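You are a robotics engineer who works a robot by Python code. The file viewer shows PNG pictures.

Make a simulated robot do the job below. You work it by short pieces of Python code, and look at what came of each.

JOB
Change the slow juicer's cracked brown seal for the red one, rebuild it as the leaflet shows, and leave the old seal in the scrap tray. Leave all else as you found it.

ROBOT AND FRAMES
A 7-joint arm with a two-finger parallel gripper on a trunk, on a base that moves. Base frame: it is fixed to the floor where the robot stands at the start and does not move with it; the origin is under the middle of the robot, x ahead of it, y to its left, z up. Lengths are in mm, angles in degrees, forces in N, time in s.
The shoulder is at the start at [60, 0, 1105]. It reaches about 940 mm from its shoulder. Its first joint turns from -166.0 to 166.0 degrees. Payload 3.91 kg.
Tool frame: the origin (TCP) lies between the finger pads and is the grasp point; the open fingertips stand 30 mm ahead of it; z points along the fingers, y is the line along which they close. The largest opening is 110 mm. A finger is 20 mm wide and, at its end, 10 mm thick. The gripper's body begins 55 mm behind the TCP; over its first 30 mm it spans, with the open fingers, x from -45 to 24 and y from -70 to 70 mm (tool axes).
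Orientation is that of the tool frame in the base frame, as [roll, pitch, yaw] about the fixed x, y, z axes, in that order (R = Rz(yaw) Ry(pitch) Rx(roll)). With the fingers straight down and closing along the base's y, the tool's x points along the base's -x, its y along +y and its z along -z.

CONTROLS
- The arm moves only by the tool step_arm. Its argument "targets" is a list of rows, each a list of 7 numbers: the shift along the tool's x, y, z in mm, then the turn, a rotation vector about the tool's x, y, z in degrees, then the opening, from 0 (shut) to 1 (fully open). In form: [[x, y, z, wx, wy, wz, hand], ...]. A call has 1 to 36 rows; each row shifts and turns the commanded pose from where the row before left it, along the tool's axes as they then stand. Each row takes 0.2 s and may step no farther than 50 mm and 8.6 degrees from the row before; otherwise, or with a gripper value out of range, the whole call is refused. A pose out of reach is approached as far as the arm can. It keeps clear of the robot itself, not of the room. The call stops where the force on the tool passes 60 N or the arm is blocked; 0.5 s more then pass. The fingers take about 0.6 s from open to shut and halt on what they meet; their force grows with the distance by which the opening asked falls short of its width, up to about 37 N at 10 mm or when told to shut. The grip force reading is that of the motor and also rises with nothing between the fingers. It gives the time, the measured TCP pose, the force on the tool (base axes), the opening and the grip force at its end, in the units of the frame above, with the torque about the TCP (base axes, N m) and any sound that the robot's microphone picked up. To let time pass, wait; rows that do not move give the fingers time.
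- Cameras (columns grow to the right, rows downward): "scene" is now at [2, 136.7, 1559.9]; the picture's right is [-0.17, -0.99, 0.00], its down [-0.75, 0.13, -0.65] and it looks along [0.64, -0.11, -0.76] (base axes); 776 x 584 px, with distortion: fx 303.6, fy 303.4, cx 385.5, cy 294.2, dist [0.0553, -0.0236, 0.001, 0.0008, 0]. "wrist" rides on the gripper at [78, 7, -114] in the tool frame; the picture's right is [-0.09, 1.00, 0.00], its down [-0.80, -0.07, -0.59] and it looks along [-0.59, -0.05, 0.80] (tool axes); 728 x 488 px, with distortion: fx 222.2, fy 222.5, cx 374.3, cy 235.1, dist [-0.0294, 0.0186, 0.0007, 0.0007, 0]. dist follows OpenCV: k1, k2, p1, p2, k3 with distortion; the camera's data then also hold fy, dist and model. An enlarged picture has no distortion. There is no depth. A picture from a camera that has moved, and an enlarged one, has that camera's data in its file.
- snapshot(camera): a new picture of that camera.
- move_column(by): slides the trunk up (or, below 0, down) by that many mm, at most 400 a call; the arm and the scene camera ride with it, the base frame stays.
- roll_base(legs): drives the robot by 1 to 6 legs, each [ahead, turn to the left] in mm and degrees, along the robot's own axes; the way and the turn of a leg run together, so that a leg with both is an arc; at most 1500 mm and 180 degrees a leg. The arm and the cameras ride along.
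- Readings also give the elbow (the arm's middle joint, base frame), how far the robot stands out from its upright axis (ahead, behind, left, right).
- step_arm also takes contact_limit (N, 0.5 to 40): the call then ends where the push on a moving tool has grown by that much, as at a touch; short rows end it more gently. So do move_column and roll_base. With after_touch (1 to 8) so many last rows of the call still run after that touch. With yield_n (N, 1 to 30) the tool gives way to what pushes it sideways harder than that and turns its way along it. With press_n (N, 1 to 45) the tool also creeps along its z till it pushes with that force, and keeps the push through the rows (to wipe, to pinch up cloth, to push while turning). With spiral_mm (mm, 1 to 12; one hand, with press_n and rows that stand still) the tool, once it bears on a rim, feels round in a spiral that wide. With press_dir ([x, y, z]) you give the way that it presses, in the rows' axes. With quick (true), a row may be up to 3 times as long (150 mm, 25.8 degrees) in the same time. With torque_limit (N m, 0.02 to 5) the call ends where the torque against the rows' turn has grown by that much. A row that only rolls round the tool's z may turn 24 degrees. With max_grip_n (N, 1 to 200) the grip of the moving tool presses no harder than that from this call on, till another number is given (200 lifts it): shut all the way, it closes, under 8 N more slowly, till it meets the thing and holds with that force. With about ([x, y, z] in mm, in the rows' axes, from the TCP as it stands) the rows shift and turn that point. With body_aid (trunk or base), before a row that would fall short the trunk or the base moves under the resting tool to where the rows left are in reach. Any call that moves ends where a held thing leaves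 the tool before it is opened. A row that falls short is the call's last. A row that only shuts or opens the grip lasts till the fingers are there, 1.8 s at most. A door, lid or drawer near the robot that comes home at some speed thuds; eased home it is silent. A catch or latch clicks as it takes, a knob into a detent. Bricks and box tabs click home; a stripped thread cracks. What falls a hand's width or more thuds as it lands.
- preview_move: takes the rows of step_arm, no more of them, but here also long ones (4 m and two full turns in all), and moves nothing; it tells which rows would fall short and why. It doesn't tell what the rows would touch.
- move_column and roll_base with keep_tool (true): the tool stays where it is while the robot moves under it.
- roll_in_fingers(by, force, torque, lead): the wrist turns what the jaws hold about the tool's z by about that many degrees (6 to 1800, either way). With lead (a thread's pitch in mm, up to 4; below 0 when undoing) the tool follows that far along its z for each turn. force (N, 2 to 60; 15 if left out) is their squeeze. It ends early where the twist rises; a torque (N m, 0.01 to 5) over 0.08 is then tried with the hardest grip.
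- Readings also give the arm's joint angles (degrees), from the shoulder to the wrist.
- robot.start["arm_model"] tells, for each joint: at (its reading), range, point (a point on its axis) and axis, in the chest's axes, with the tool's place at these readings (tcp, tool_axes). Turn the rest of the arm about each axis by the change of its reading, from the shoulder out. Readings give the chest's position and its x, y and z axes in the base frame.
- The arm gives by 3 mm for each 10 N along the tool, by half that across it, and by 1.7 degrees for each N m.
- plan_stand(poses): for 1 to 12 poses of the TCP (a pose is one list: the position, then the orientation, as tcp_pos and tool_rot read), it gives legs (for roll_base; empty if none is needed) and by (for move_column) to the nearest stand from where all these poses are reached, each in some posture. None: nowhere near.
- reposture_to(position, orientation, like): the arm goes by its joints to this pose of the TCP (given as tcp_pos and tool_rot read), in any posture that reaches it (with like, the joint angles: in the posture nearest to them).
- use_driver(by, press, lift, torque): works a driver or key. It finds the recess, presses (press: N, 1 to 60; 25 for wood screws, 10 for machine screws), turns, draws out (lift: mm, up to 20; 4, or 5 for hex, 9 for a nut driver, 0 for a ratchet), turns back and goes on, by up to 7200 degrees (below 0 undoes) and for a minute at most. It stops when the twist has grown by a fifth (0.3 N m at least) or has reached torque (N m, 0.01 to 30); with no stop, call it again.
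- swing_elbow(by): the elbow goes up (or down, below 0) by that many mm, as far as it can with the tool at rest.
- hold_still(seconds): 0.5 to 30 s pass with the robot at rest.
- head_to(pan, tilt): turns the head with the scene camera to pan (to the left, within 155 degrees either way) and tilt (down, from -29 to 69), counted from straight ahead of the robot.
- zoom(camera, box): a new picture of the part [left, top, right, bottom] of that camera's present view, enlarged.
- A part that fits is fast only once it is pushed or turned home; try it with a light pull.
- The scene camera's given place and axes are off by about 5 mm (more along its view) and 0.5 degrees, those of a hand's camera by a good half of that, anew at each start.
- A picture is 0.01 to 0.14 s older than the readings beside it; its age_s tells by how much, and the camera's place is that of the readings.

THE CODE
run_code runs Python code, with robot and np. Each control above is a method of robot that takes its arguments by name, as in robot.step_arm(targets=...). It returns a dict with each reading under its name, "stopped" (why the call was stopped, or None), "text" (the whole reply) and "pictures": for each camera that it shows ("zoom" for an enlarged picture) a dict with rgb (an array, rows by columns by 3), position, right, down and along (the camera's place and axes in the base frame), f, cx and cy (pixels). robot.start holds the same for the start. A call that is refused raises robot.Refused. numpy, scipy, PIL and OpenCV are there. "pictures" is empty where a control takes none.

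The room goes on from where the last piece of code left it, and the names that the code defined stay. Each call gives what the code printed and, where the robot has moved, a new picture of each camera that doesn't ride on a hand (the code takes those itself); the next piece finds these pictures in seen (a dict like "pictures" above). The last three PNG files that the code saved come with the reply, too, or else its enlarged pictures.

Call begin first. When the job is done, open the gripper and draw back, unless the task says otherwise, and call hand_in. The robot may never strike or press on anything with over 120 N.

Request:
begin()

```text
The code runs in /workdir/runs/start0.
time_s: 0.0
tcp_pos: [215.1, -351.2, 1216.0]
tool_rot: [180.0, 0.0, -180.0]
force: [0.4, 0.3, -0.6]
wrist_torque: [-0.02, 0.02, 0.0]
finger_gap: 110.1
finger_force: 0.0
joint angles: [-31.2, -18.1, -82.3, 106.5, -18.5, 76.7, -46.3]
elbow: [-17.6, -93.5, 1466.3]
trunk travel left (down, up): [-550.0, 60.0]
robot x, y, heading: [-0.4, 1.5, 0.1]
stands out: [270.0, 250.0, 258.0, 422.0]
chest position: [0.8, -0.6, 1105.9]
chest axes: [[1.0, 0.0, 0.0], [0.0, 1.0, 0.0], [0.0, 0.0, 1.0]]
head pan, tilt: [-9.6, 49.6]
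at 0 s; pictures: scene
```

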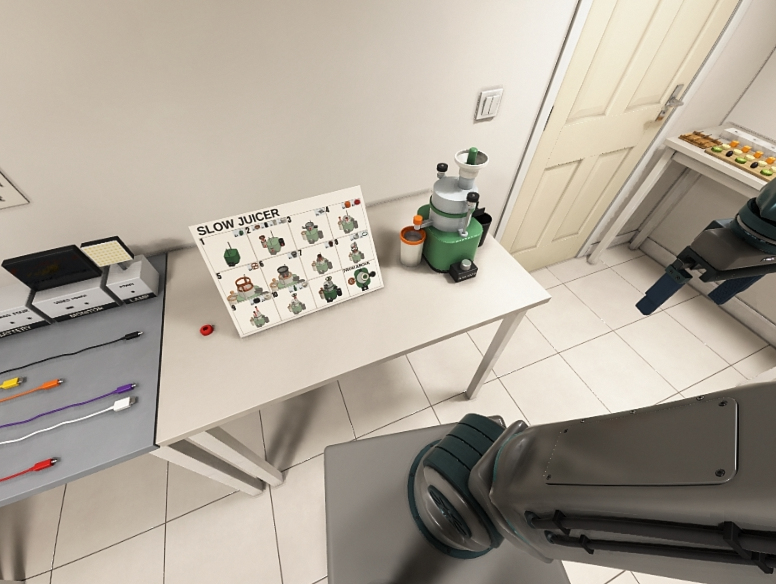

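```python
from PIL import Image
import json
def save(p,name):
    Image.fromarray(np.asarray(p['rgb']).astype(np.uint8)).save(name)
print({k:v for k,v in robot.start.items() if k not in('pictures',)})
r=robot.zoom(camera='scene',box=[185,180,395,340]); save(r['pictures']['zoom'],'z1.png')
print(r['text'])
r=robot.zoom(camera='scene',box=[365,135,545,295]); save(r['pictures']['zoom'],'z2.png')
r=robot.snapshot(camera='wrist'); save(r['pictures']['wrist'],'w.png')
```

```text
{'stopped': None, 'text': 'time_s: 0.0\ntcp_pos: [215.1, -351.2, 1216.0]\ntool_rot: [180.0, 0.0, -180.0]\nforce: [0.4, 0.3, -0.6]\nwrist_torque: [-0.02, 0.02, 0.0]\nfinger_gap: 110.1\nfinger_force: 0.0\njoint angles: [-31.2, -18.1, -82.3, 106.5, -18.5, 76.7, -46.3]\nelbow: [-17.6, -93.5, 1466.3]\ntrunk travel left (down, up): [-550.0, 60.0]\nrobot x, y, heading: [-0.4, 1.5, 0.1]\nstands out: [270.0, 250.0, 258.0, 422.0]\nchest position: [0.8, -0.6, 1105.9]\nchest axes: [[1.0, 0.0, 0.0], [0.0, 1.0, 0.0], [0.0, 0.0, 1.0]]\nhead pan, tilt: [-9.6, 49.6]', 'time_s': 0.0, 'tcp_pos': [215.1, -351.2, 1216.0], 'tool_rot': [180.0, 0.0, -180.0], 'force': [0.4, 0.3, -0.6], 'wrist_torque': [-0.02, 0.02, 0.0], 'finger_gap': 110.1, 'finger_force': 0.0, 'joint angles': [-31.2, -18.1, -82.3, 106.5, -18.5, 76.7, -46.3], 'elbow': [-17.6, -93.5, 1466.3], 'trunk travel left (down, up)': [-550.0, 60.0], 'robot x, y, heading': [-0.4, 1.5, 0.1], 'stands out': [270.0, 250.0, 258.0, 422.0], 'chest position': [0.8, -0.6, 1105.9], 'chest axes': [[1.0, 0.0, 0.0], [0.0, 1.0, 0.0], [0.0, 0.0, 1.0]], 'head pan, tilt': [-9.6, 49.6], 'arm_model': {'at': [-31.21, -18.14, -82.31, 106.46, -18.49, 76.74, -46.31], 'range': [[-164.0, 164.0], [-84.0, 118.0], [-147.0, 147.0], [2.0, 147.0], [-164.0, 164.0], [-115.0, 115.0], [-172.0, 172.0]],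 'point': [[60.0, 0.0, -159.9], [60.0, 0.0, 0.1], [29.7, -18.4, 108.4], [-17.7, -90.8, 362.7], [54.7, -183.9, 372.0], [214.7, -351.4, 317.4], [214.7, -351.4, 247.4]], 'axis': [[0.0, 0.0, -1.0], [-0.5182, 0.8553, 0.0], [-0.2663, -0.1613, 0.9503], [0.7361, 0.6025, 0.3086], [0.6723, -0.7039, -0.2292], [0.7232, 0.6907, -0.0001], [0.0, -0.0002, -1.0]], 'slides': [False, False, False, False, False, False, False], 'tcp': [214.7, -351.4, 112.4], 'tool_axes': [[-1.0, 0.0002, 0.0], [0.0002, 1.0, -0.0002], [0.0, -0.0002, -1.0]]}}
3.66 times; it has an f, cx and cy of its own
at 0 s; pictures: z1.png, z2.png, w.png
```

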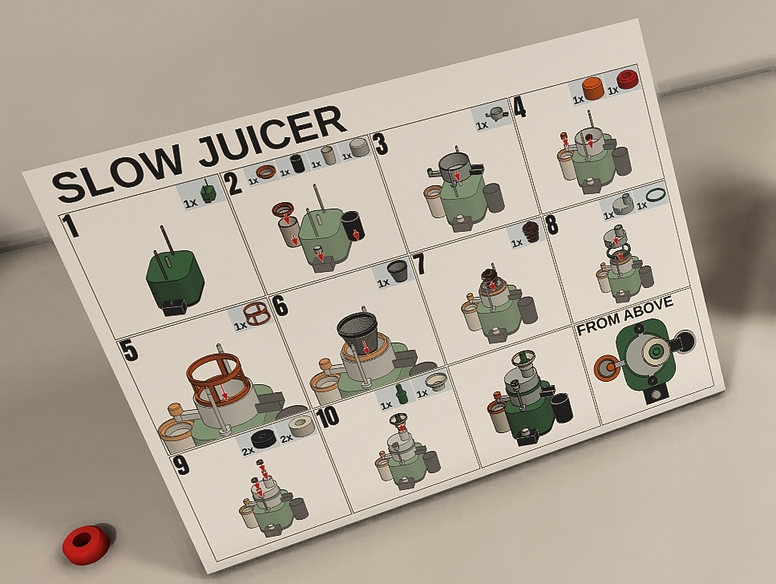

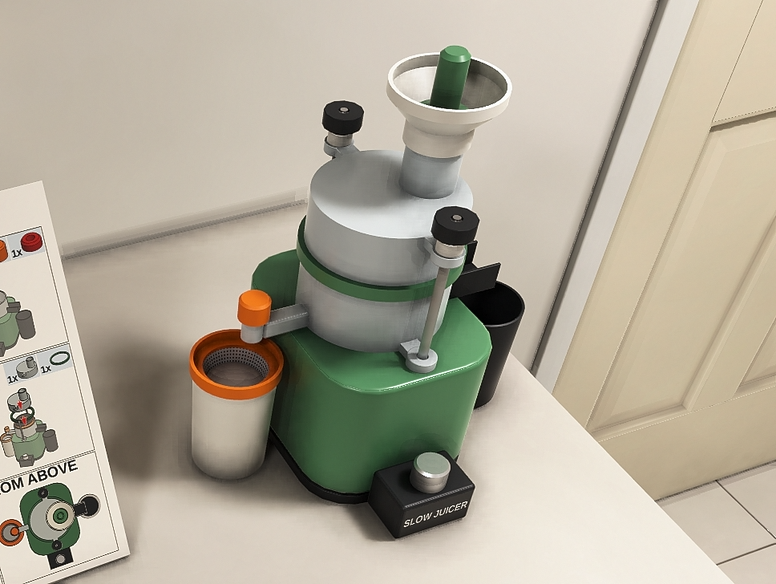

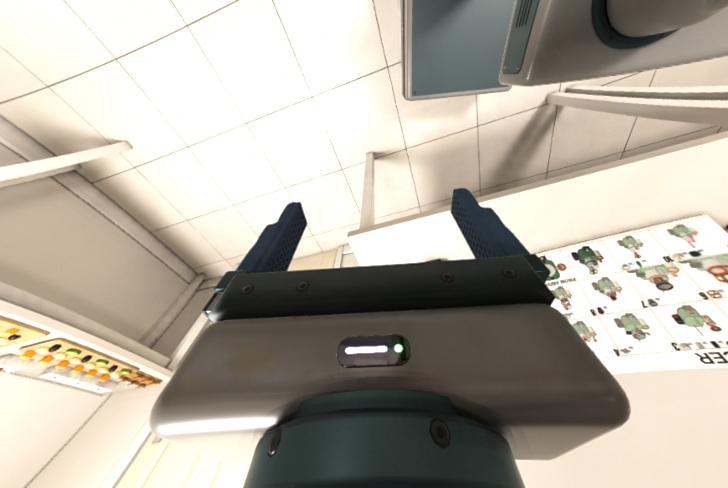

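```python
import cv2
def Z(box,name,cam='scene'):
    r=robot.zoom(camera=cam,box=box); p=r['pictures']['zoom']; save(p,name); return p
Z([195,215,295,290],'z1.png')
Z([275,190,385,272],'z2.png')
Z([215,265,325,340],'z3.png')
```

```text
at 0 s; pictures: z1.png, z2.png, z3.png
```

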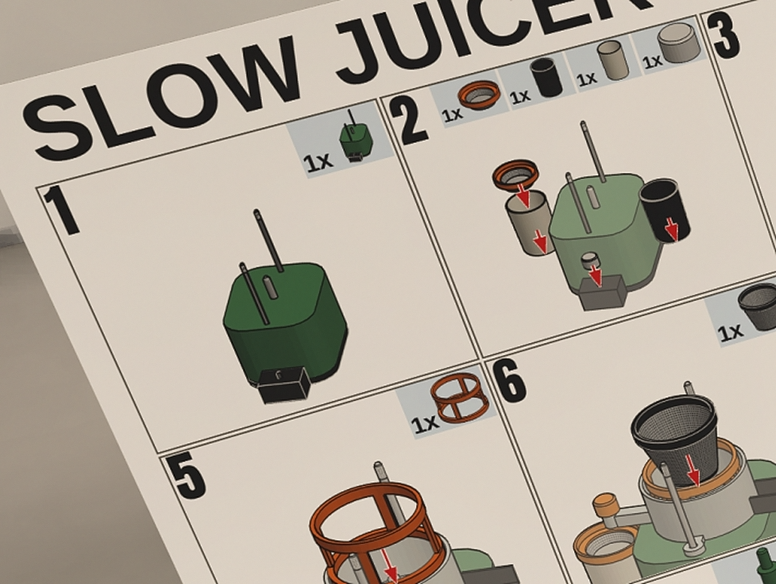

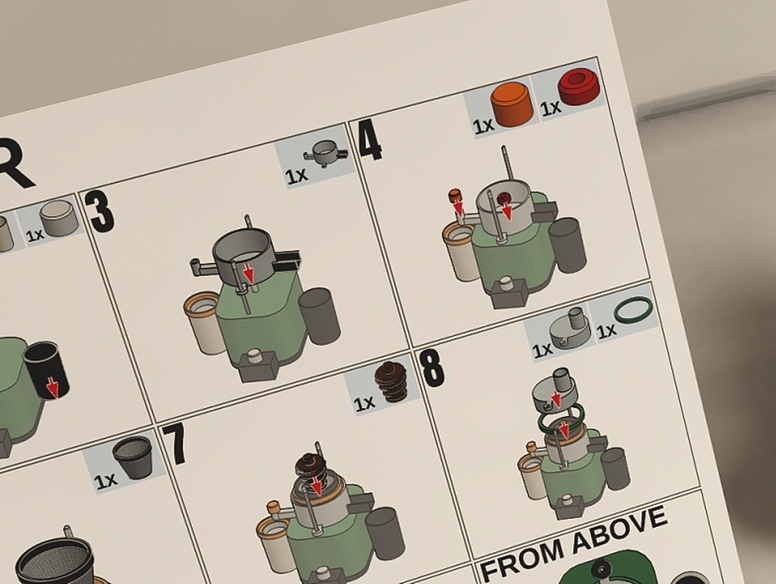

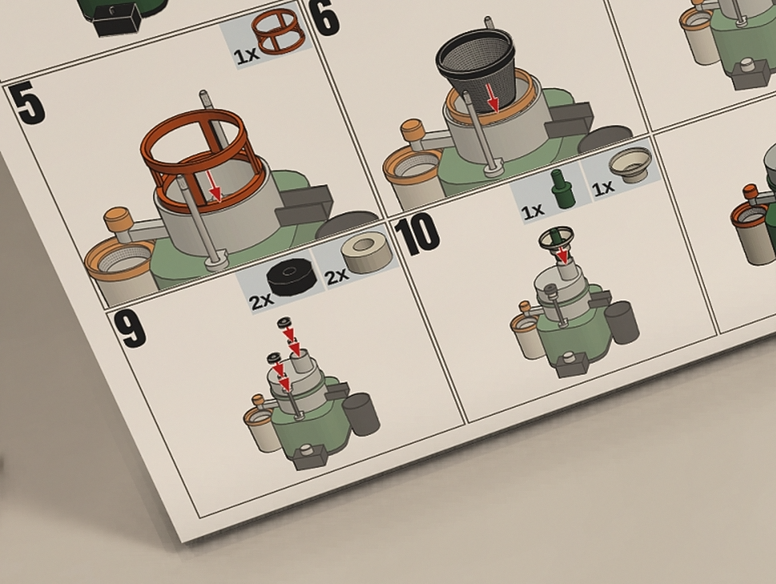

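```python
Z([305,255,385,315],'z1.png')
r=robot.head_to(pan=-60,tilt=35); save(r['pictures']['scene'],'a.png') if r['pictures'] else save(robot.snapshot(camera='scene')['pictures']['scene'],'a.png')
r=robot.head_to(pan=50,tilt=35); save(robot.snapshot(camera='scene')['pictures']['scene'],'b.png')
r=robot.head_to(pan=-9.6,tilt=49.6)
```

```text
at 6 s; pictures: scene, z1.png, a.png, b.png
```

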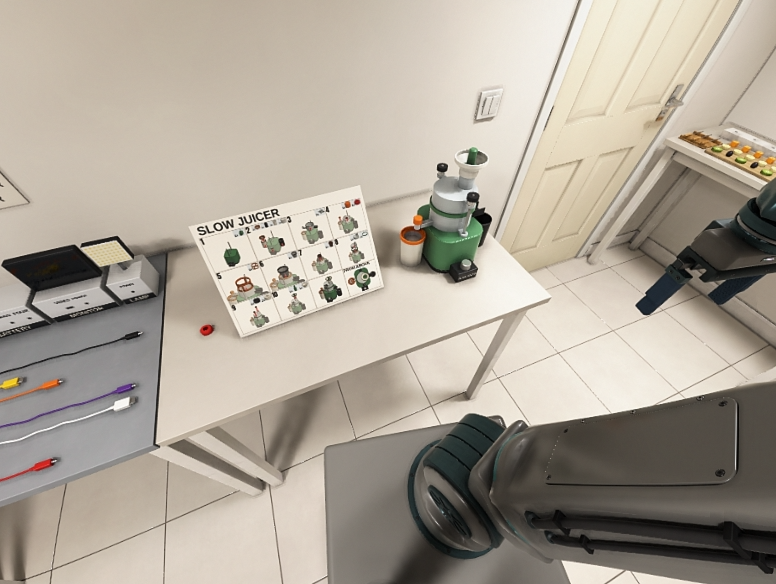

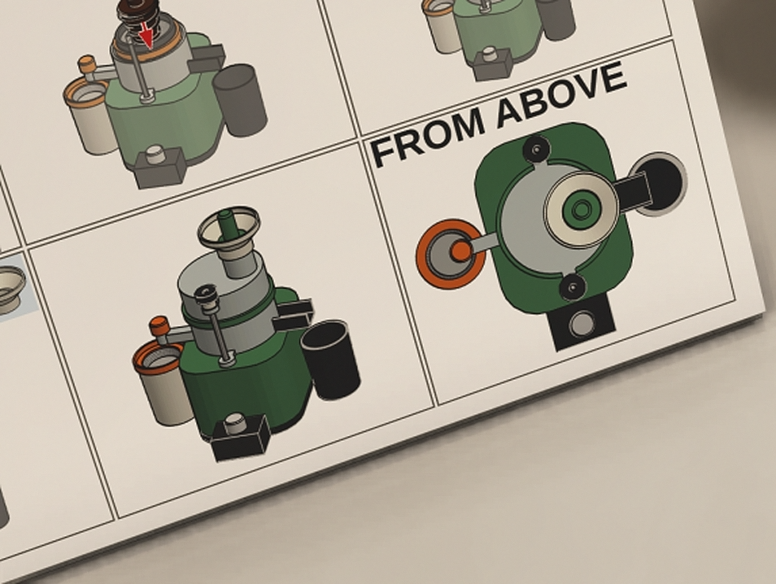

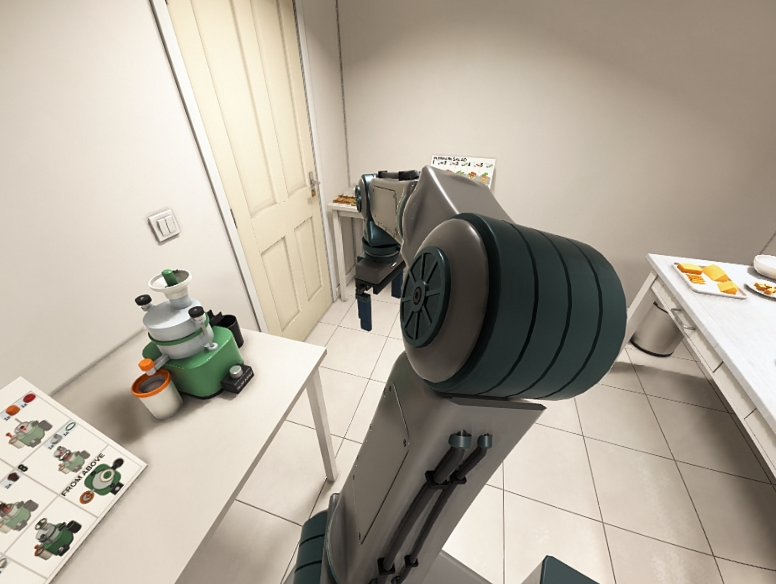

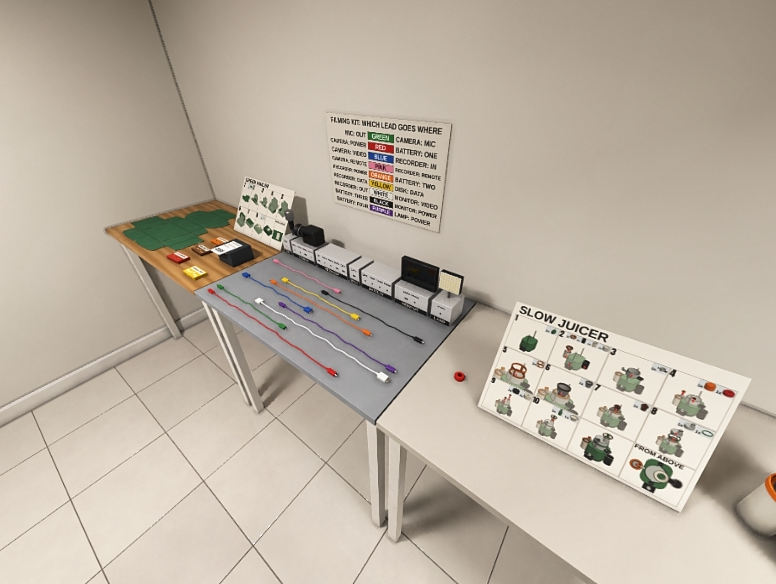

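```python
from scipy.spatial.transform import Rotation as Rot
np.set_printoptions(precision=1,suppress=True)
def snap(cam,name=None):
    r=robot.snapshot(camera=cam); p=r['pictures'][cam]
    if name: save(p,name)
    return p
p=snap('scene')
print({k:v for k,v in p.items() if k!='rgb'})
pw=snap('wrist')
print({k:v for k,v in pw.items() if k!='rgb'})
def K(p):
    return np.array([[p['f'],0,p['cx']],[0,p.get('fy',p['f']),p['cy']],[0,0,1.]])
def Dc(p):
    d=p.get('dist',None)
    return np.zeros(5) if d is None else np.array(d,float)
def CR(p): return np.array([p['right'],p['down'],p['along']],float).T
def ray(p,u,v):
    q=cv2.undistortPointsIter(np.array([[[u,v]]],float),K(p),Dc(p),None,None,(cv2.TERM_CRITERIA_COUNT|cv2.TERM_CRITERIA_EPS,50,1e-9))[0,0]
    d=CR(p)@np.array([q[0],q[1],1.]); return np.array(p['position'],float),d/np.linalg.norm(d)
def atz(p,u,v,z):
    o,d=ray(p,u,v); return o+d*(z-o[2])/d[2]
def proj(p,X):
    X=np.atleast_2d(np.array(X,float)); c=(X-np.array(p['position']))@CR(p)
    uv,_=cv2.projectPoints(c,np.zeros(3),np.zeros(3),K(p),Dc(p)); return uv[:,0]
def tri(obs):
    A=np.zeros((3,3));b=np.zeros(3);rs=[]
    for p,u,v in obs:
        o,d=ray(p,u,v); M=np.eye(3)-np.outer(d,d); A+=M;b+=M@o;rs.append((o,M))
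    X=np.linalg.solve(A,b); return X,[round(float(np.linalg.norm(M@(X-o))),2) for o,M in rs]
for z in (700,750,800,850):
    print(z,[atz(p,*uv,z) for uv in [(157,447),(551,298),(167,253),(207,330),(241,336),(384,288),(462,277)]])
print('floor',[atz(p,*uv,0) for uv in [(470,399),(275,486)]])
S0=p
```

```text
{'position': array([   2. ,  136.7, 1559.9]), 'right': array([-0.2, -1. ,  0. ]), 'down': array([-0.8,  0.1, -0.6]), 'along': array([ 0.6, -0.1, -0.8]), 'f': 303.6, 'cx': 385.5, 'cy': 294.2, 'fy': 303.4, 'dist': array([ 0.1, -0. ,  0. ,  0. ,  0. ]), 'model': 'radial', 'age_s': 0.07}
{'position': array([ 136.7, -344. , 1332.1]), 'right': array([0.1, 1. , 0. ]), 'down': array([ 0.8, -0.1,  0.6]), 'along': array([ 0.6, -0.1, -0.8]), 'f': 222.2, 'cx': 374.3, 'cy': 235.1, 'fy': 222.5, 'dist': array([-0.,  0.,  0.,  0.,  0.]), 'model': 'radial', 'age_s': 0.075}
700 [array([315.9, 676.1, 700. ]), array([ 606.7, -573.7,  700. ]), array([1093.4,  864.3,  700. ]), array([668.5, 628.1, 700. ]), array([624.7, 515. , 700. ]), array([755.2,  15.7, 700. ]), array([ 761.2, -293. ,  700. ])]
750 [array([297.7, 644.7, 750. ]), array([ 571.5, -532.3,  750. ]), array([1029.9,  822. ,  750. ]), array([629.7, 599.6, 750. ]), array([588.5, 493. , 750. ]), array([711.4,  22.7, 750. ]), array([ 717.1, -268. ,  750. ])]
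800 [array([279.4, 613.4, 800. ]), array([ 536.3, -491. ,  800. ]), array([966.5, 779.7, 800. ]), array([591., 571., 800.]), array([552.3, 471. , 800. ]), array([667.6,  29.7, 800. ]), array([ 672.9, -243. ,  800. ])]
850 [array([261.2, 582. , 850. ]), array([ 501.2, -449.7,  850. ]), array([903. , 737.4, 850. ]), array([552.2, 542.4, 850. ]), array([516.1, 449. , 850. ]), array([623.8,  36.8, 850. ]), array([ 628.8, -218.1,  850. ])]
floor [array([ 536.9, -396.2,   -0. ]), array([317. , 568.8,   0. ])]
at 6 s; pictures: none, as the robot has not moved
```

```python
ST={'r':None}
def upd(r):
    if 'tcp_pos' in r: ST['r']=r
    return r
def state():
    return upd(robot.hold_still(seconds=0.5))
def RM(rpy): return Rot.from_euler('xyz',rpy,degrees=True).as_matrix()
def cur():
    r=ST['r']; return np.array(r['tcp_pos'],float),RM(r['tool_rot'])
def Rdown(yaw=0,pitch=0):
    # fingers down, camera on the side opposite to heading 'yaw'; pitch>0 leans the fingers toward heading
    return Rot.from_euler('z',yaw,degrees=True).as_matrix()@Rot.from_euler('y',-pitch,degrees=True).as_matrix()@np.diag([-1.,1,-1])
def rpy(R): return Rot.from_matrix(R).as_euler('xyz',degrees=True).tolist()
G={'h':1.0}
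def mkrows(p0,R0,p1,R1,h,step=40,astep=7):
    rv=Rot.from_matrix(R0.T@R1).as_rotvec()
    n=max(1,int(np.ceil(np.linalg.norm(p1-p0)/step)),int(np.ceil(np.degrees(np.linalg.norm(rv))/astep)))
    rows=[];R=R0
    for i in range(n):
        rows.append(list(R.T@((p1-p0)/n))+list(np.degrees(rv/n))+[h])
        R=R@Rot.from_rotvec(rv/n).as_matrix()
    return [[float(x) for x in r] for r in rows]
def brief(r):
    extra=[l for l in r['text'].split('\n') if not any(l.startswith(k) for k in ('time_s','tcp_pos','tool_rot','force:','wrist_torque','finger_','joint angles','elbow','trunk travel','robot x','stands out','chest','head pan'))]
    print('t',r['time_s'],'p',r['tcp_pos'],'r',r['tool_rot'],'F',r['force'],'T',r['wrist_torque'],'gap',r['finger_gap'],r['finger_force'],'stop',r['stopped'],extra if extra else '')
def go(p=None,R=None,h=None,step=40,astep=7,quiet=False,**kw):
    p0,R0=cur()
    p1=p0 if p is None else np.array(p,float); R1=R0 if R is None else R
    if h is not None: G['h']=h
    rows=mkrows(p0,R0,p1,R1,G['h'],step,astep)
    for i in range(0,len(rows),36):
        r=upd(robot.step_arm(targets=rows[i:i+36],**kw))
        if r['stopped']: break
    if not quiet: brief(r)
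    return r
def prev(p,R):
    p0,R0=cur(); rows=mkrows(p0,R0,np.array(p,float),R,G['h'],100,20)
    r=robot.preview_move(targets=rows); print(r['text'])
state()
r=upd(robot.move_column(by=55)); brief(r)
prev([560,150,1330],Rdown(13,0))
```

```text
t 7.4 p [214.7, -351.5, 1271.2] r [180.0, 0.0, -180.0] F [0.8, 1.1, -0.2] T [0.02, 0.02, 0.0] gap 110.1 0.0 stop None 
every row is in reach
at 7 s; pictures: scene
```

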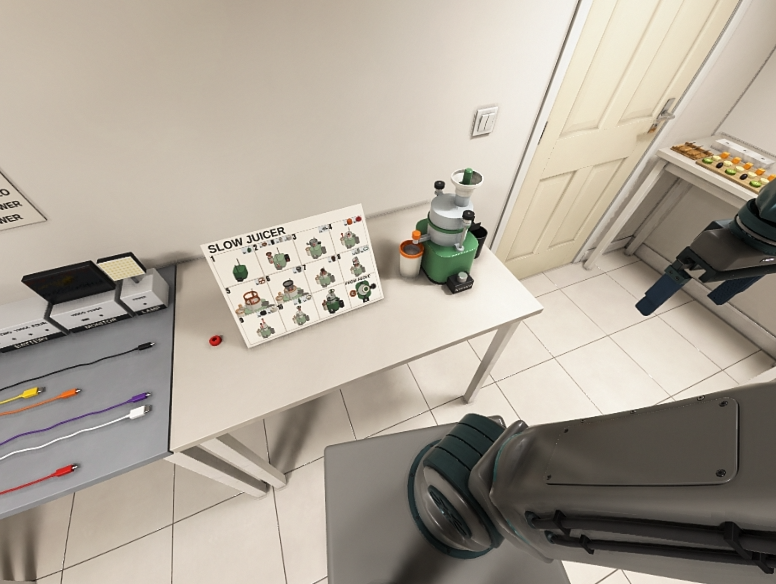

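```python
S1=seen['scene']
go([600,100,1330],Rdown(13,20))
W1=snap('wrist','w.png')
```

```text
t 10.8 p [601.3, 100.3, 1331.2] r [179.9, 20.1, -167.2] F [-0.1, 1.1, 0.3] T [0.01, -0.03, -0.01] gap 110.1 0.1 stop None ["joints allow a turn about the tool's z of: [210.0, -170.0]"]
at 11 s; pictures: scene, w.png
```

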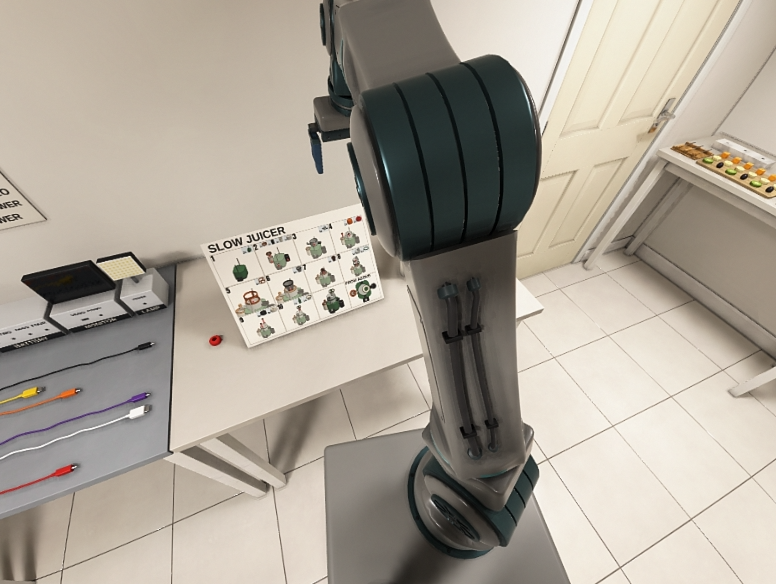

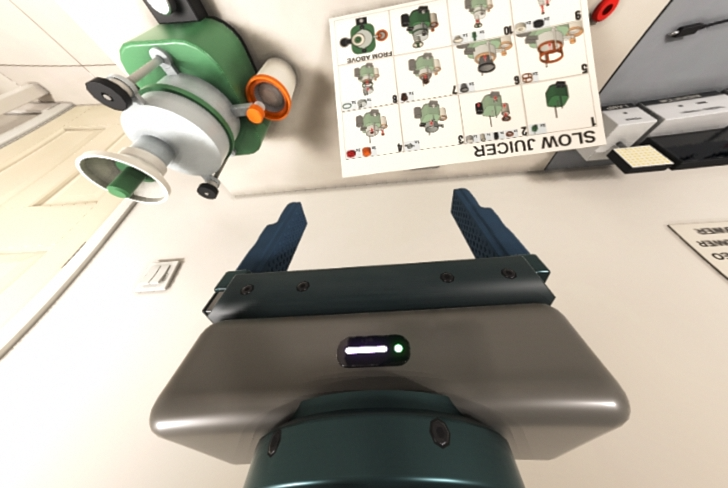

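```python
print('seal',tri([(S0,207,329),(S1,215,340),(W1,606,9)]))
print('leaf TL',tri([(S0,190,226),(S1,201,244),(W1,606,145)]))
print('leaf TR',tri([(S0,359,185),(S1,361,204),(W1,342,178)]))
print('leaf BR',tri([(S0,384,288),(S1,384,298),(W1,331,17)]))
print('orange cap',tri([(S0,419,218),(S1,415,233),(W1,255,116)]))
print('nut far',tri([(S0,442,166),(S1,439,183),(W1,206,191)]))
print('nut near',tri([(S0,473,196),(S1,469,214),(W1,106,96)]))
print('pusher',tri([(S0,474,150),(S1,469,171),(W1,116,191)]))
print('corner R',tri([(S0,551,298),(S1,543,309)]))
print('corner L',tri([(S0,157,447),(S1,169,453)]))
```

```text
seal (array([540.8, 531.8, 866.8]), [1.79, 3.3, 4.97])
leaf TL (array([ 643.1,  479.7, 1122.8]), [1.85, 3.69, 5.51])
leaf TR (array([ 738.1,   80.3, 1136.4]), [2.8, 1.15, 3.81])
leaf BR (array([605. ,  40.3, 875.1]), [2.44, 2.65, 0.9])
orange cap (array([ 707.1,  -74.5, 1038.6]), [4.4, 3.06, 1.72])
nut far (array([ 793. , -154.3, 1139.4]), [2.16, 4.54, 5.85])
nut near (array([ 658.4, -201.9, 1122.7]), [0.82, 2.34, 3.06])
pusher (array([ 741. , -214.6, 1198.8]), [2.99, 2.76, 5.72])
corner R (array([ 498.2, -444.8,  855.3]), [0.88, 0.88])
corner L (array([300.8, 650.5, 741. ]), [0.23, 0.23])
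at 11 s; pictures: none, as the robot has not moved
```

```python
go([420,-60,1340],Rdown(0,0))
r=upd(robot.roll_base(legs=[[0,-77],[100,0],[0,90],[115,0]])); brief(r); print(r['text'])
```

```text
t 12.8 p [417.1, -59.8, 1338.8] r [180.0, 0.2, -179.9] F [0.3, -0.4, -0.5] T [-0.04, -0.01, 0.03] gap 110.1 0.0 stop None ["joints allow a turn about the tool's z of: [180.0, -220.0]"]
t 22.5 p [554.5, -33.6, 1339.8] r [-179.8, 0.2, -166.4] F [0.2, -0.4, 0.5] T [-0.02, 0.03, 0.0] gap 110.1 0.0 stop None 
time_s: 22.5
tcp_pos: [554.5, -33.6, 1339.8]
tool_rot: [-179.8, 0.2, -166.4]
force: [0.2, -0.4, 0.5]
wrist_torque: [-0.02, 0.03, 0.0]
finger_gap: 110.1
finger_force: 0.0
joint angles: [-36.3, -5.7, -41.9, 99.7, -3.9, 84.5, -5.2]
elbow: [208.8, -85.2, 1539.9]
trunk travel left (down, up): [-605.0, 5.0]
robot x, y, heading: [132.9, -73.2, 13.4]
stands out: [463.0, 250.0, 258.0, 258.0]
chest position: [134.7, -72.8, 1159.5]
chest axes: [[0.9729, 0.2311, -0.0003], [-0.2311, 0.9729, 0.0], [0.0002, 0.0001, 1.0]]
head pan, tilt: [-9.6, 49.6]
at 22 s; pictures: scene
```

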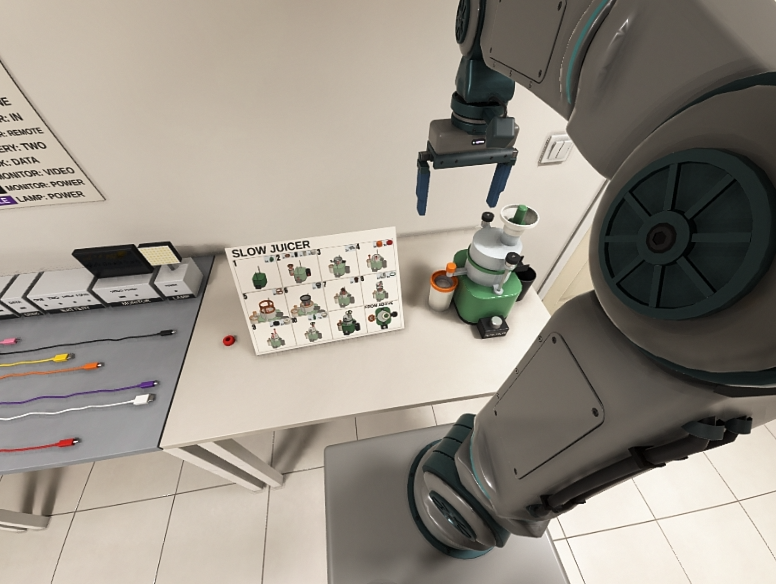

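```python
S2=seen['scene']
e1=np.array([np.cos(np.radians(13.2)),np.sin(np.radians(13.2)),0]); e2=np.array([-e1[1],e1[0],0])
def T(a,b,z): return a*e1+b*e2+np.array([0,0,z])
def iT(p): return np.array([p@e1,p@e2,p[2]])
prev(T(830,50,1290),Rdown(13,0))
go(T(830,50,1290),Rdown(13,0))
W2=snap('wrist','w.png')
```

```text
would fall short: row 4 (row 4: the arm is stretched; short by 24.0 mm and 0.0 degrees; no clear posture reaches the last pose from here; it does with the base 100.0 mm ahead and 0.0 to the left; it does with the tool turned by [25.0, -16.0, 0.0] degrees about the base axes; with body_aid the robot looks for a place from which the rows are in reach)
t 25.3 p [780.3, 220.3, 1294.0] r [180.0, -0.1, -167.0] F [0.3, -0.9, 0.5] T [-0.01, -0.02, -0.04] gap 110.1 0.1 stop None ['out of reach, approached as far as the arm can: row 10 (row 10: the arm is stretched; short by 25.0 mm and 0.0 degrees)', "joints allow a turn about the tool's z of: [160.0, -180.0]"]
at 25 s; pictures: scene, w.png
```

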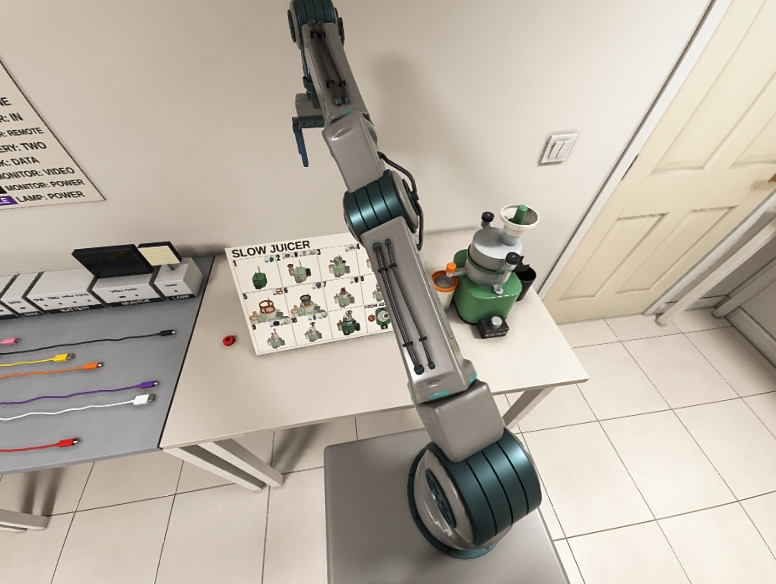

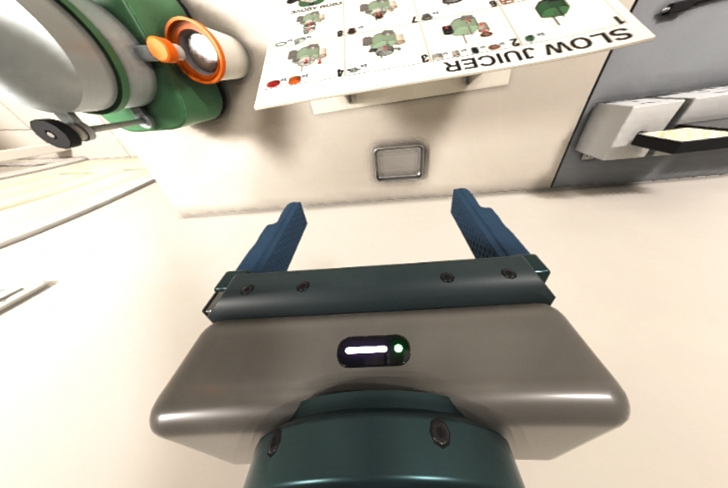

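```python
z=Z([330,100,470,200],'z1.png','wrist')
for uv in [(400,162),(375,147),(424,143),(421,177),(377,180),(183,217),(551,190),(313,113),(509,85),(350,100)]:
    print(uv,iT(atz(W2,*uv,865)))
print('leaf TL',iT(tri([(S0,190,226),(S1,201,244),(W1,606,145),(S2,225,248),(W2,655,37)])[0]))
print('leaf TR',iT(tri([(S0,359,185),(S1,361,204),(W1,342,178),(S2,395,227),(W2,254,109)])[0]))
print('corner R',tri([(S0,551,298),(S1,543,309),(S2,588,380)]))
print('seal',tri([(S0,207,329),(S1,215,340),(W1,606,9),(S2,229,340)]))
```

```text
(400, 162) [914.3  90.8 865. ]
(375, 147) [873.4  32.9 865. ]
(424, 143) [874.6 147.6 865. ]
(421, 177) [957.4 143.2 865. ]
(377, 180) [955.5  30.8 865. ]
(183, 217) [1014.1 -536.6  865. ]
(551, 190) [1023.7  490.1  865. ]
(313, 113) [789.7 -95.  865. ]
(509, 85) [775.8 316.2 865. ]
(350, 100) [773.1 -11.2 865. ]
leaf TL [ 734.9  319.8 1122.2]
leaf TR [ 750.7  -94.1 1125.7]
corner R (array([ 477.4, -420. ,  886. ]), [1.35, 1.22, 0.83])
seal (array([540.7, 532.6, 867. ]), [1.37, 2.59, 5.66, 2.27])
at 25 s; pictures: z1.png
```

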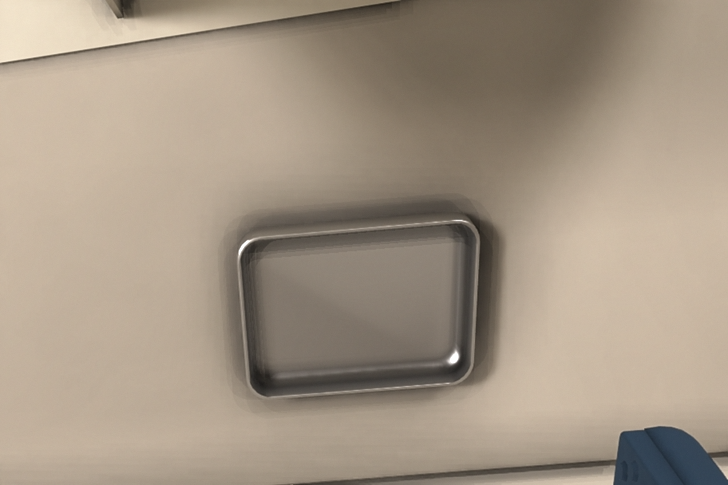

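```python
go(T(640,-150,1340),Rdown(13,0))
go(T(690,-345,1310),Rdown(13,-10))
print(ST['r']['joint angles'],ST['r']['elbow'])
WA=snap('wrist','w.png')
ZA=Z([250,20,500,210],'z1.png','wrist')
```

```text
t 27.6 p [657.9, 0.5, 1339.8] r [180.0, 0.0, -166.9] F [0.4, 1.1, -0.2] T [-0.02, 0.01, 0.01] gap 110.1 0.0 stop None ["joints allow a turn about the tool's z of: [220.0, -160.0]"]
t 29.4 p [749.3, -180.6, 1307.4] r [179.8, -9.9, -167.2] F [-0.3, 0.6, 0.5] T [0.01, -0.02, -0.02] gap 110.1 0.0 stop None ["joints allow a turn about the tool's z of: [220.0, -150.0]"]
[6.2, 40.8, -42.5, 49.2, 20.4, 105.5, -37.9] [462.8, -50.3, 1429.5]
at 29 s; pictures: scene, w.png, z1.png
```

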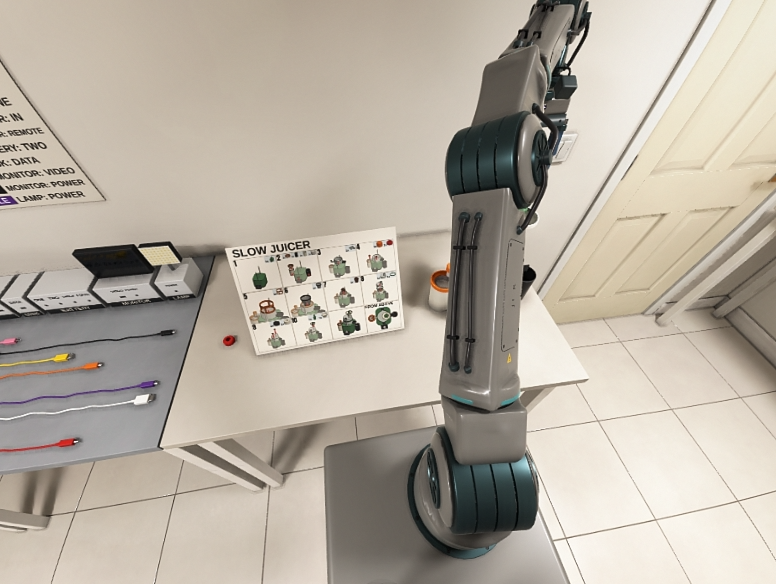

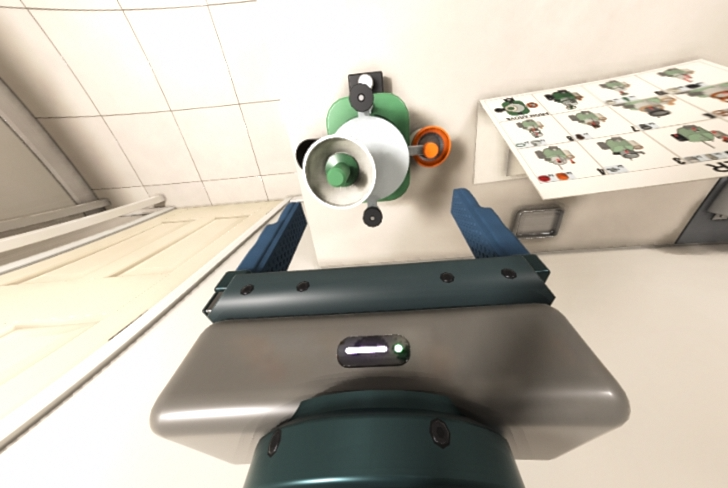

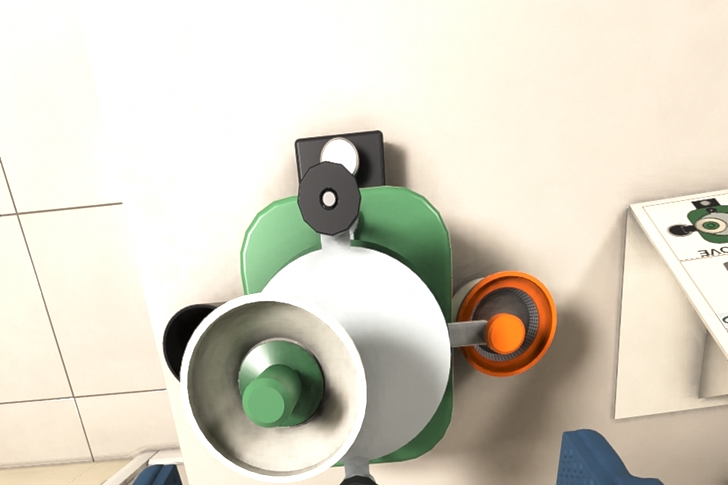

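```python
def zoomat(X,half,name=None,cam='wrist',full=None):
    p=full or snap(cam); u,v=proj(p,X)[0]; H,W=p['rgb'].shape[:2]
    hw=half; hh=half*H/W
    u=min(max(u,hw),W-hw); v=min(max(v,hh),H-hh)
    r=robot.zoom(camera=cam,box=[int(u-hw),int(v-hh),int(u+hw),int(v+hh)]); q=r['pictures']['zoom']
    if name: save(q,name)
    return q
ZA2=zoomat([726,-178,1130],125,'z1.png')
go(T(560,-345,1290),Rdown(13,0))
r=upd(robot.swing_elbow(by=-120)); brief(r); print(r['elbow'],r['joint angles'])
WB=snap('wrist','w.png')
ZB=zoomat([726,-178,1130],125,'z2.png')
```

```text
t 30.9 p [624.6, -206.5, 1289.5] r [-179.8, -0.2, -166.7] F [-0.7, 0.0, -0.6] T [-0.02, 0.02, -0.01] gap 110.1 0.2 stop None ["joints allow a turn about the tool's z of: [250.0, -130.0]"]
t 33.0 p [624.6, -206.6, 1290.8] r [-179.8, -0.2, -166.7] F [-0.6, -0.5, -0.5] T [0.03, 0.0, 0.0] gap 110.1 0.0 stop None 
[445.2, 84.1, 1406.9] [-23.2, 50.3, -104.0, 90.6, 49.1, 100.2, -76.2]
at 33 s; pictures: scene, z1.png, w.png, z2.png
```

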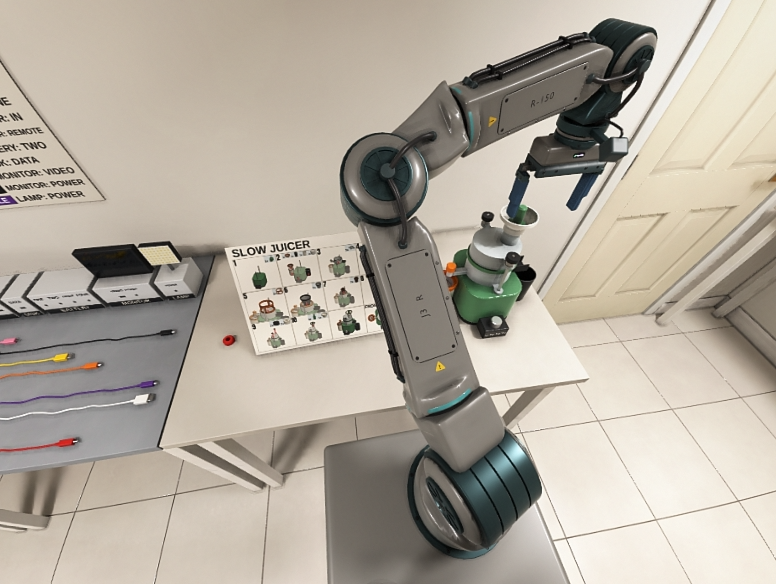

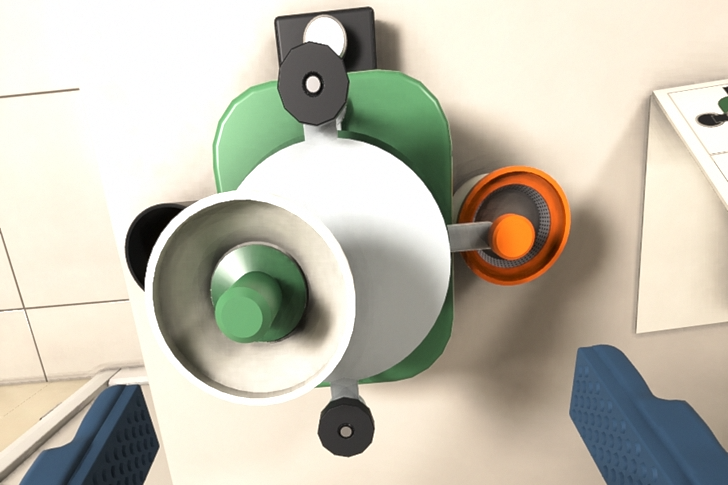

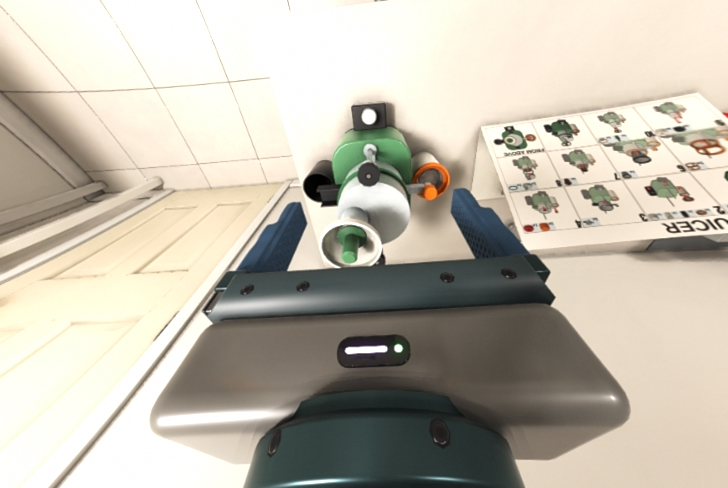

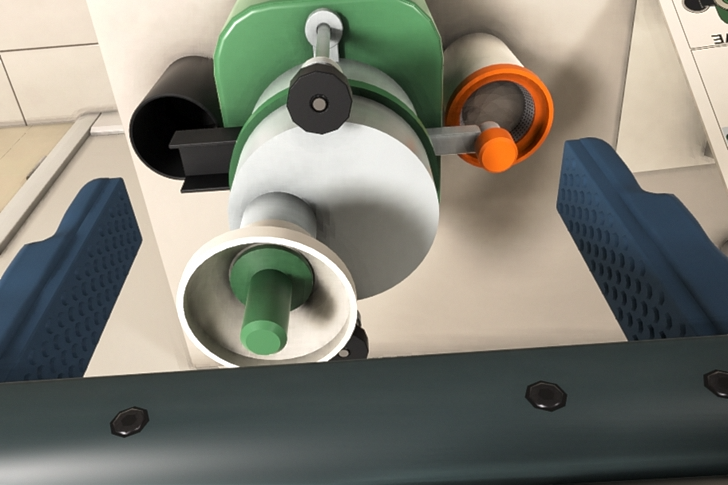

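```python
S3=seen['scene']
ZS3=zoomat([726,-178,1080],85,'z3.png',cam='scene')
go(T(650,-250,1300),Rdown(13-70,0))
ZC=zoomat([726,-178,1130],125,'z1.png')
go(T(650,-345,1310),Rdown(13,0),quiet=True)
go(T(650,-430,1300),Rdown(13+70,0))
ZD=zoomat([726,-178,1130],125,'z2.png')
print(ST['r']['joint angles'],ST['r']['elbow'])
```

```text
t 35.6 p [689.9, -95.5, 1301.3] r [180.0, 0.0, 122.6] F [0.1, 0.5, -1.3] T [0.01, 0.02, 0.0] gap 110.1 0.1 stop None ["joints allow a turn about the tool's z of: [160.0, -210.0]"]
t 40.8 p [725.6, -271.6, 1299.0] r [-179.9, 0.0, -97.1] F [0.3, 0.2, -0.6] T [-0.02, 0.04, 0.01] gap 110.1 0.0 stop None ["joints allow a turn about the tool's z of: [310.0, -60.0]"]
[7.2, 38.7, -56.0, 60.4, 31.4, 94.5, -123.2] [448.4, -62.5, 1443.1]
at 41 s; pictures: scene, z3.png, z1.png, z2.png
```

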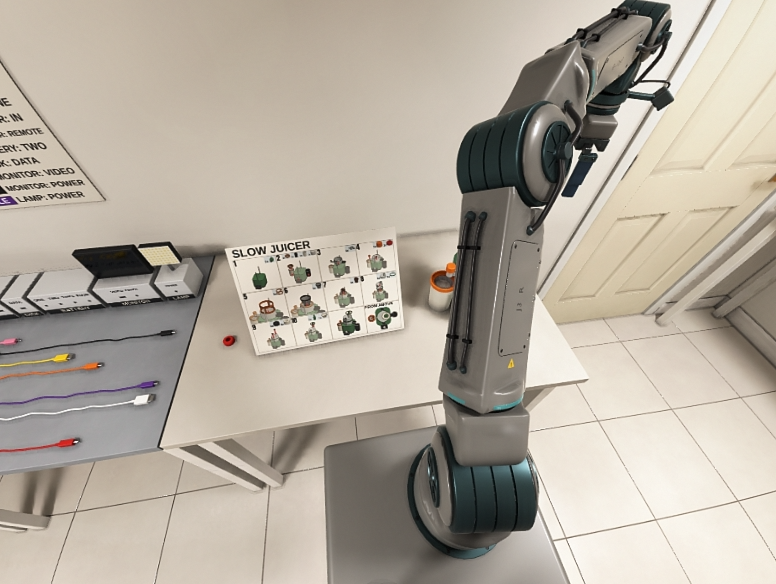

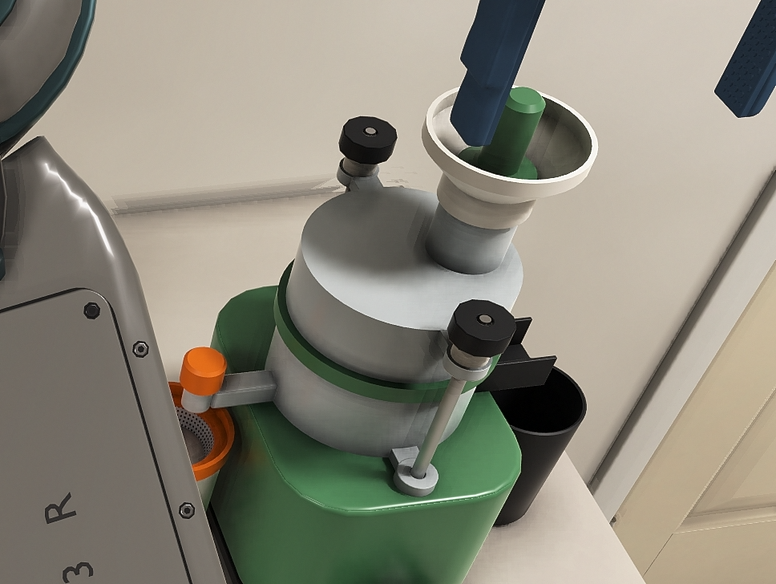

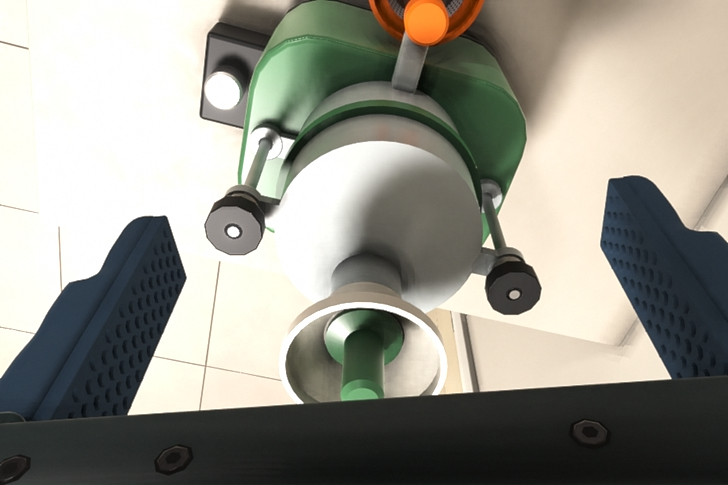

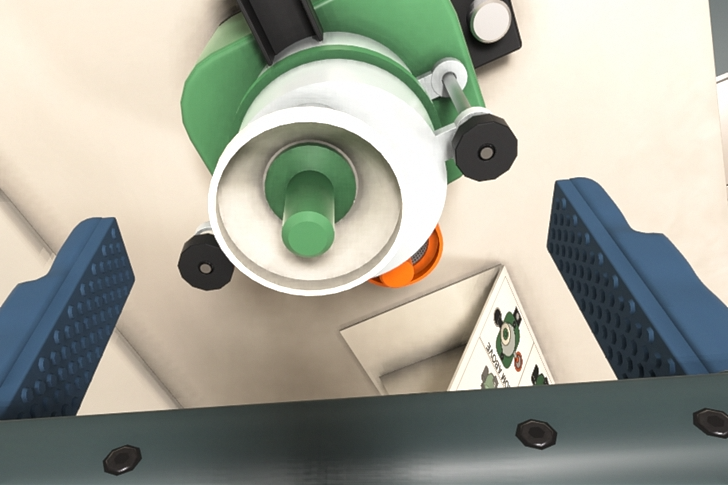

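```python
np.set_printoptions(precision=2,suppress=True)
print({k:v for k,v in ZB.items() if k!='rgb'}); print({k:v for k,v in WB.items() if k!='rgb'})
OB={'studN':[(ZA2,313,84),(ZB,319.5,104),(ZC,233,232),(ZD,487,152.5)],
'studF':[(ZA2,346,431.5),(ZC,514.5,294.5),(ZD,205.5,268.5),(ZB,343,353)],
'push':[(ZA2,240,315.5),(ZB,263,340),(ZD,307.5,237)],
'orange':[(ZA2,513.5,236.5),(ZB,498,155),(ZC,426,25)],
'knob':[(ZC,221,90),(ZD,490,21),(WB,369,117)]}
for k,o in OB.items():
    X,res=tri(o); print(k,X,iT(X),res)
from scipy.optimize import least_squares
def corr(p,c):
    q=dict(p); R=CR(p); q['position']=np.array(p['position'])+R@c[:3]
    R2=R@Rot.from_rotvec(np.radians(c[3:])).as_matrix(); q['right'],q['down'],q['along']=R2.T; return q
def fit(OB):
    keys=list(OB); X0=np.concatenate([tri(OB[k])[0] for k in keys])
    def f(x):
        c=x[:6]; out=[]
        for i,k in enumerate(keys):
            X=x[6+3*i:9+3*i]
            for p,u,v in OB[k]:
                q=corr(p,c); o,d=ray(q,u,v); out+=list(np.cross(X-o,d)/0.5)
        return np.array(out+list(c[:3]/3)+list(c[3:]/0.3))
    s=least_squares(f,np.r_[np.zeros(6),X0]); return s.x[:6],{k:s.x[6+3*i:9+3*i] for i,k in enumerate(keys)},s
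c,P,s=fit(OB); print(c)
for k,o in OB.items():
    X,res=tri([(corr(p,c),u,v) for p,u,v in o]); print(k,X,iT(X),res)
```

```text
{'position': array([ 546.5, -217.5, 1404.8]), 'right': array([-0.14,  0.99, -0.  ]), 'down': array([0.8 , 0.12, 0.59]), 'along': array([ 0.59,  0.08, -0.81]), 'f': 639.9, 'cx': 336.0, 'cy': 273.8, 'age_s': 0.081}
{'position': array([ 546.5, -217.5, 1404.8]), 'right': array([-0.14,  0.99, -0.  ]), 'down': array([0.8 , 0.12, 0.59]), 'along': array([ 0.59,  0.08, -0.81]), 'f': 222.2, 'cx': 374.3, 'cy': 235.1, 'fy': 222.5, 'dist': array([-0.03,  0.02,  0.  ,  0.  ,  0.  ]), 'model': 'radial', 'age_s': 0.081}
studN [ 662.11 -209.93 1115.72] [ 596.68 -355.58 1115.72] [3.68, 1.99, 1.14, 2.94]
studF [ 818.31 -174.61 1116.22] [ 756.82 -356.86 1116.22] [3.16, 1.06, 2.54, 2.16]
push [ 746.84 -222.84 1189.43] [ 676.22 -387.5  1189.43] [3.54, 1.66, 2.34]
orange [ 718.18  -87.74 1018.71] [ 679.17 -249.42 1018.71] [1.89, 2.62, 1.84]
knob [ 617.57 -219.39  918.  ] [ 551.16 -354.62  918.  ] [0.89, 0.56, 0.7]
[-0.3  -5.54 -7.03 -0.23 -0.27  0.51]
studN [ 657.59 -211.34 1107.53] [ 591.95 -355.92 1107.53] [0.49, 0.7, 0.77, 0.87]
studF [ 820.36 -176.45 1107.87] [ 758.39 -359.11 1107.87] [0.59, 0.97, 0.98, 0.96]
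push [ 744.98 -226.33 1184.89] [ 673.62 -390.47 1184.89] [0.58, 0.73, 0.83]
orange [ 716.01  -85.4  1009.9 ] [ 677.59 -246.65 1009.9 ] [0.4, 0.71, 1.08]
knob [ 612.96 -220.25  902.86] [ 546.47 -354.4   902.86] [0.5, 0.62, 0.88]
at 41 s; pictures: none, as the robot has not moved
```

```python
p0,R0=cur()
for cc in (np.zeros(6),c):
    q=corr(ZD,cc)
    print([proj(q,p0+R0@np.array([x,y,30]))[0] for y in (-55,55) for x in (10,-10)])
a=Z([265,185,325,245],'z1.png','wrist'); b=Z([440,175,500,235],'z2.png','wrist')
for q in (a,b):
  for cc in (np.zeros(6),c):
    print([proj(corr(q,cc),p0+R0@np.array([x,y,30]))[0] for y in (-55,55) for x in (10,-10)])
FA,FB,FP=a,b,(p0,R0)
print(R0.T@(np.array(a['position'])-p0), R0.T@CR(a))
```

```text
[array([104.11, 192.99]), array([126.14, 261.3 ]), array([553.05, 156.72]), array([543.45, 229.97])]
[array([117.09, 218.82]), array([138.13, 282.4 ]), array([546.62, 180.84]), array([538.5 , 249.34])]
[array([378.09,  69.31]), array([439.93, 261.04]), array([1638.18,  -32.48]), array([1611.22,  173.1 ])]
[array([414.53, 141.81]), array([473.58, 320.28]), array([1620.12,   35.21]), array([1597.33,  227.49])]
[array([-1034.33,   150.08]), array([-972.58,  341.54]), array([223.99,  48.44]), array([197.08, 253.73])]
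[array([-997.95,  222.47]), array([-938.98,  400.7 ]), array([205.96, 116.03]), array([183.2 , 308.04])]
[  75.08    6.27 -114.81] [[-0.09 -0.8  -0.59]
 [ 1.   -0.07 -0.05]
 [-0.   -0.59  0.8 ]]
at 41 s; pictures: z1.png, z2.png
```

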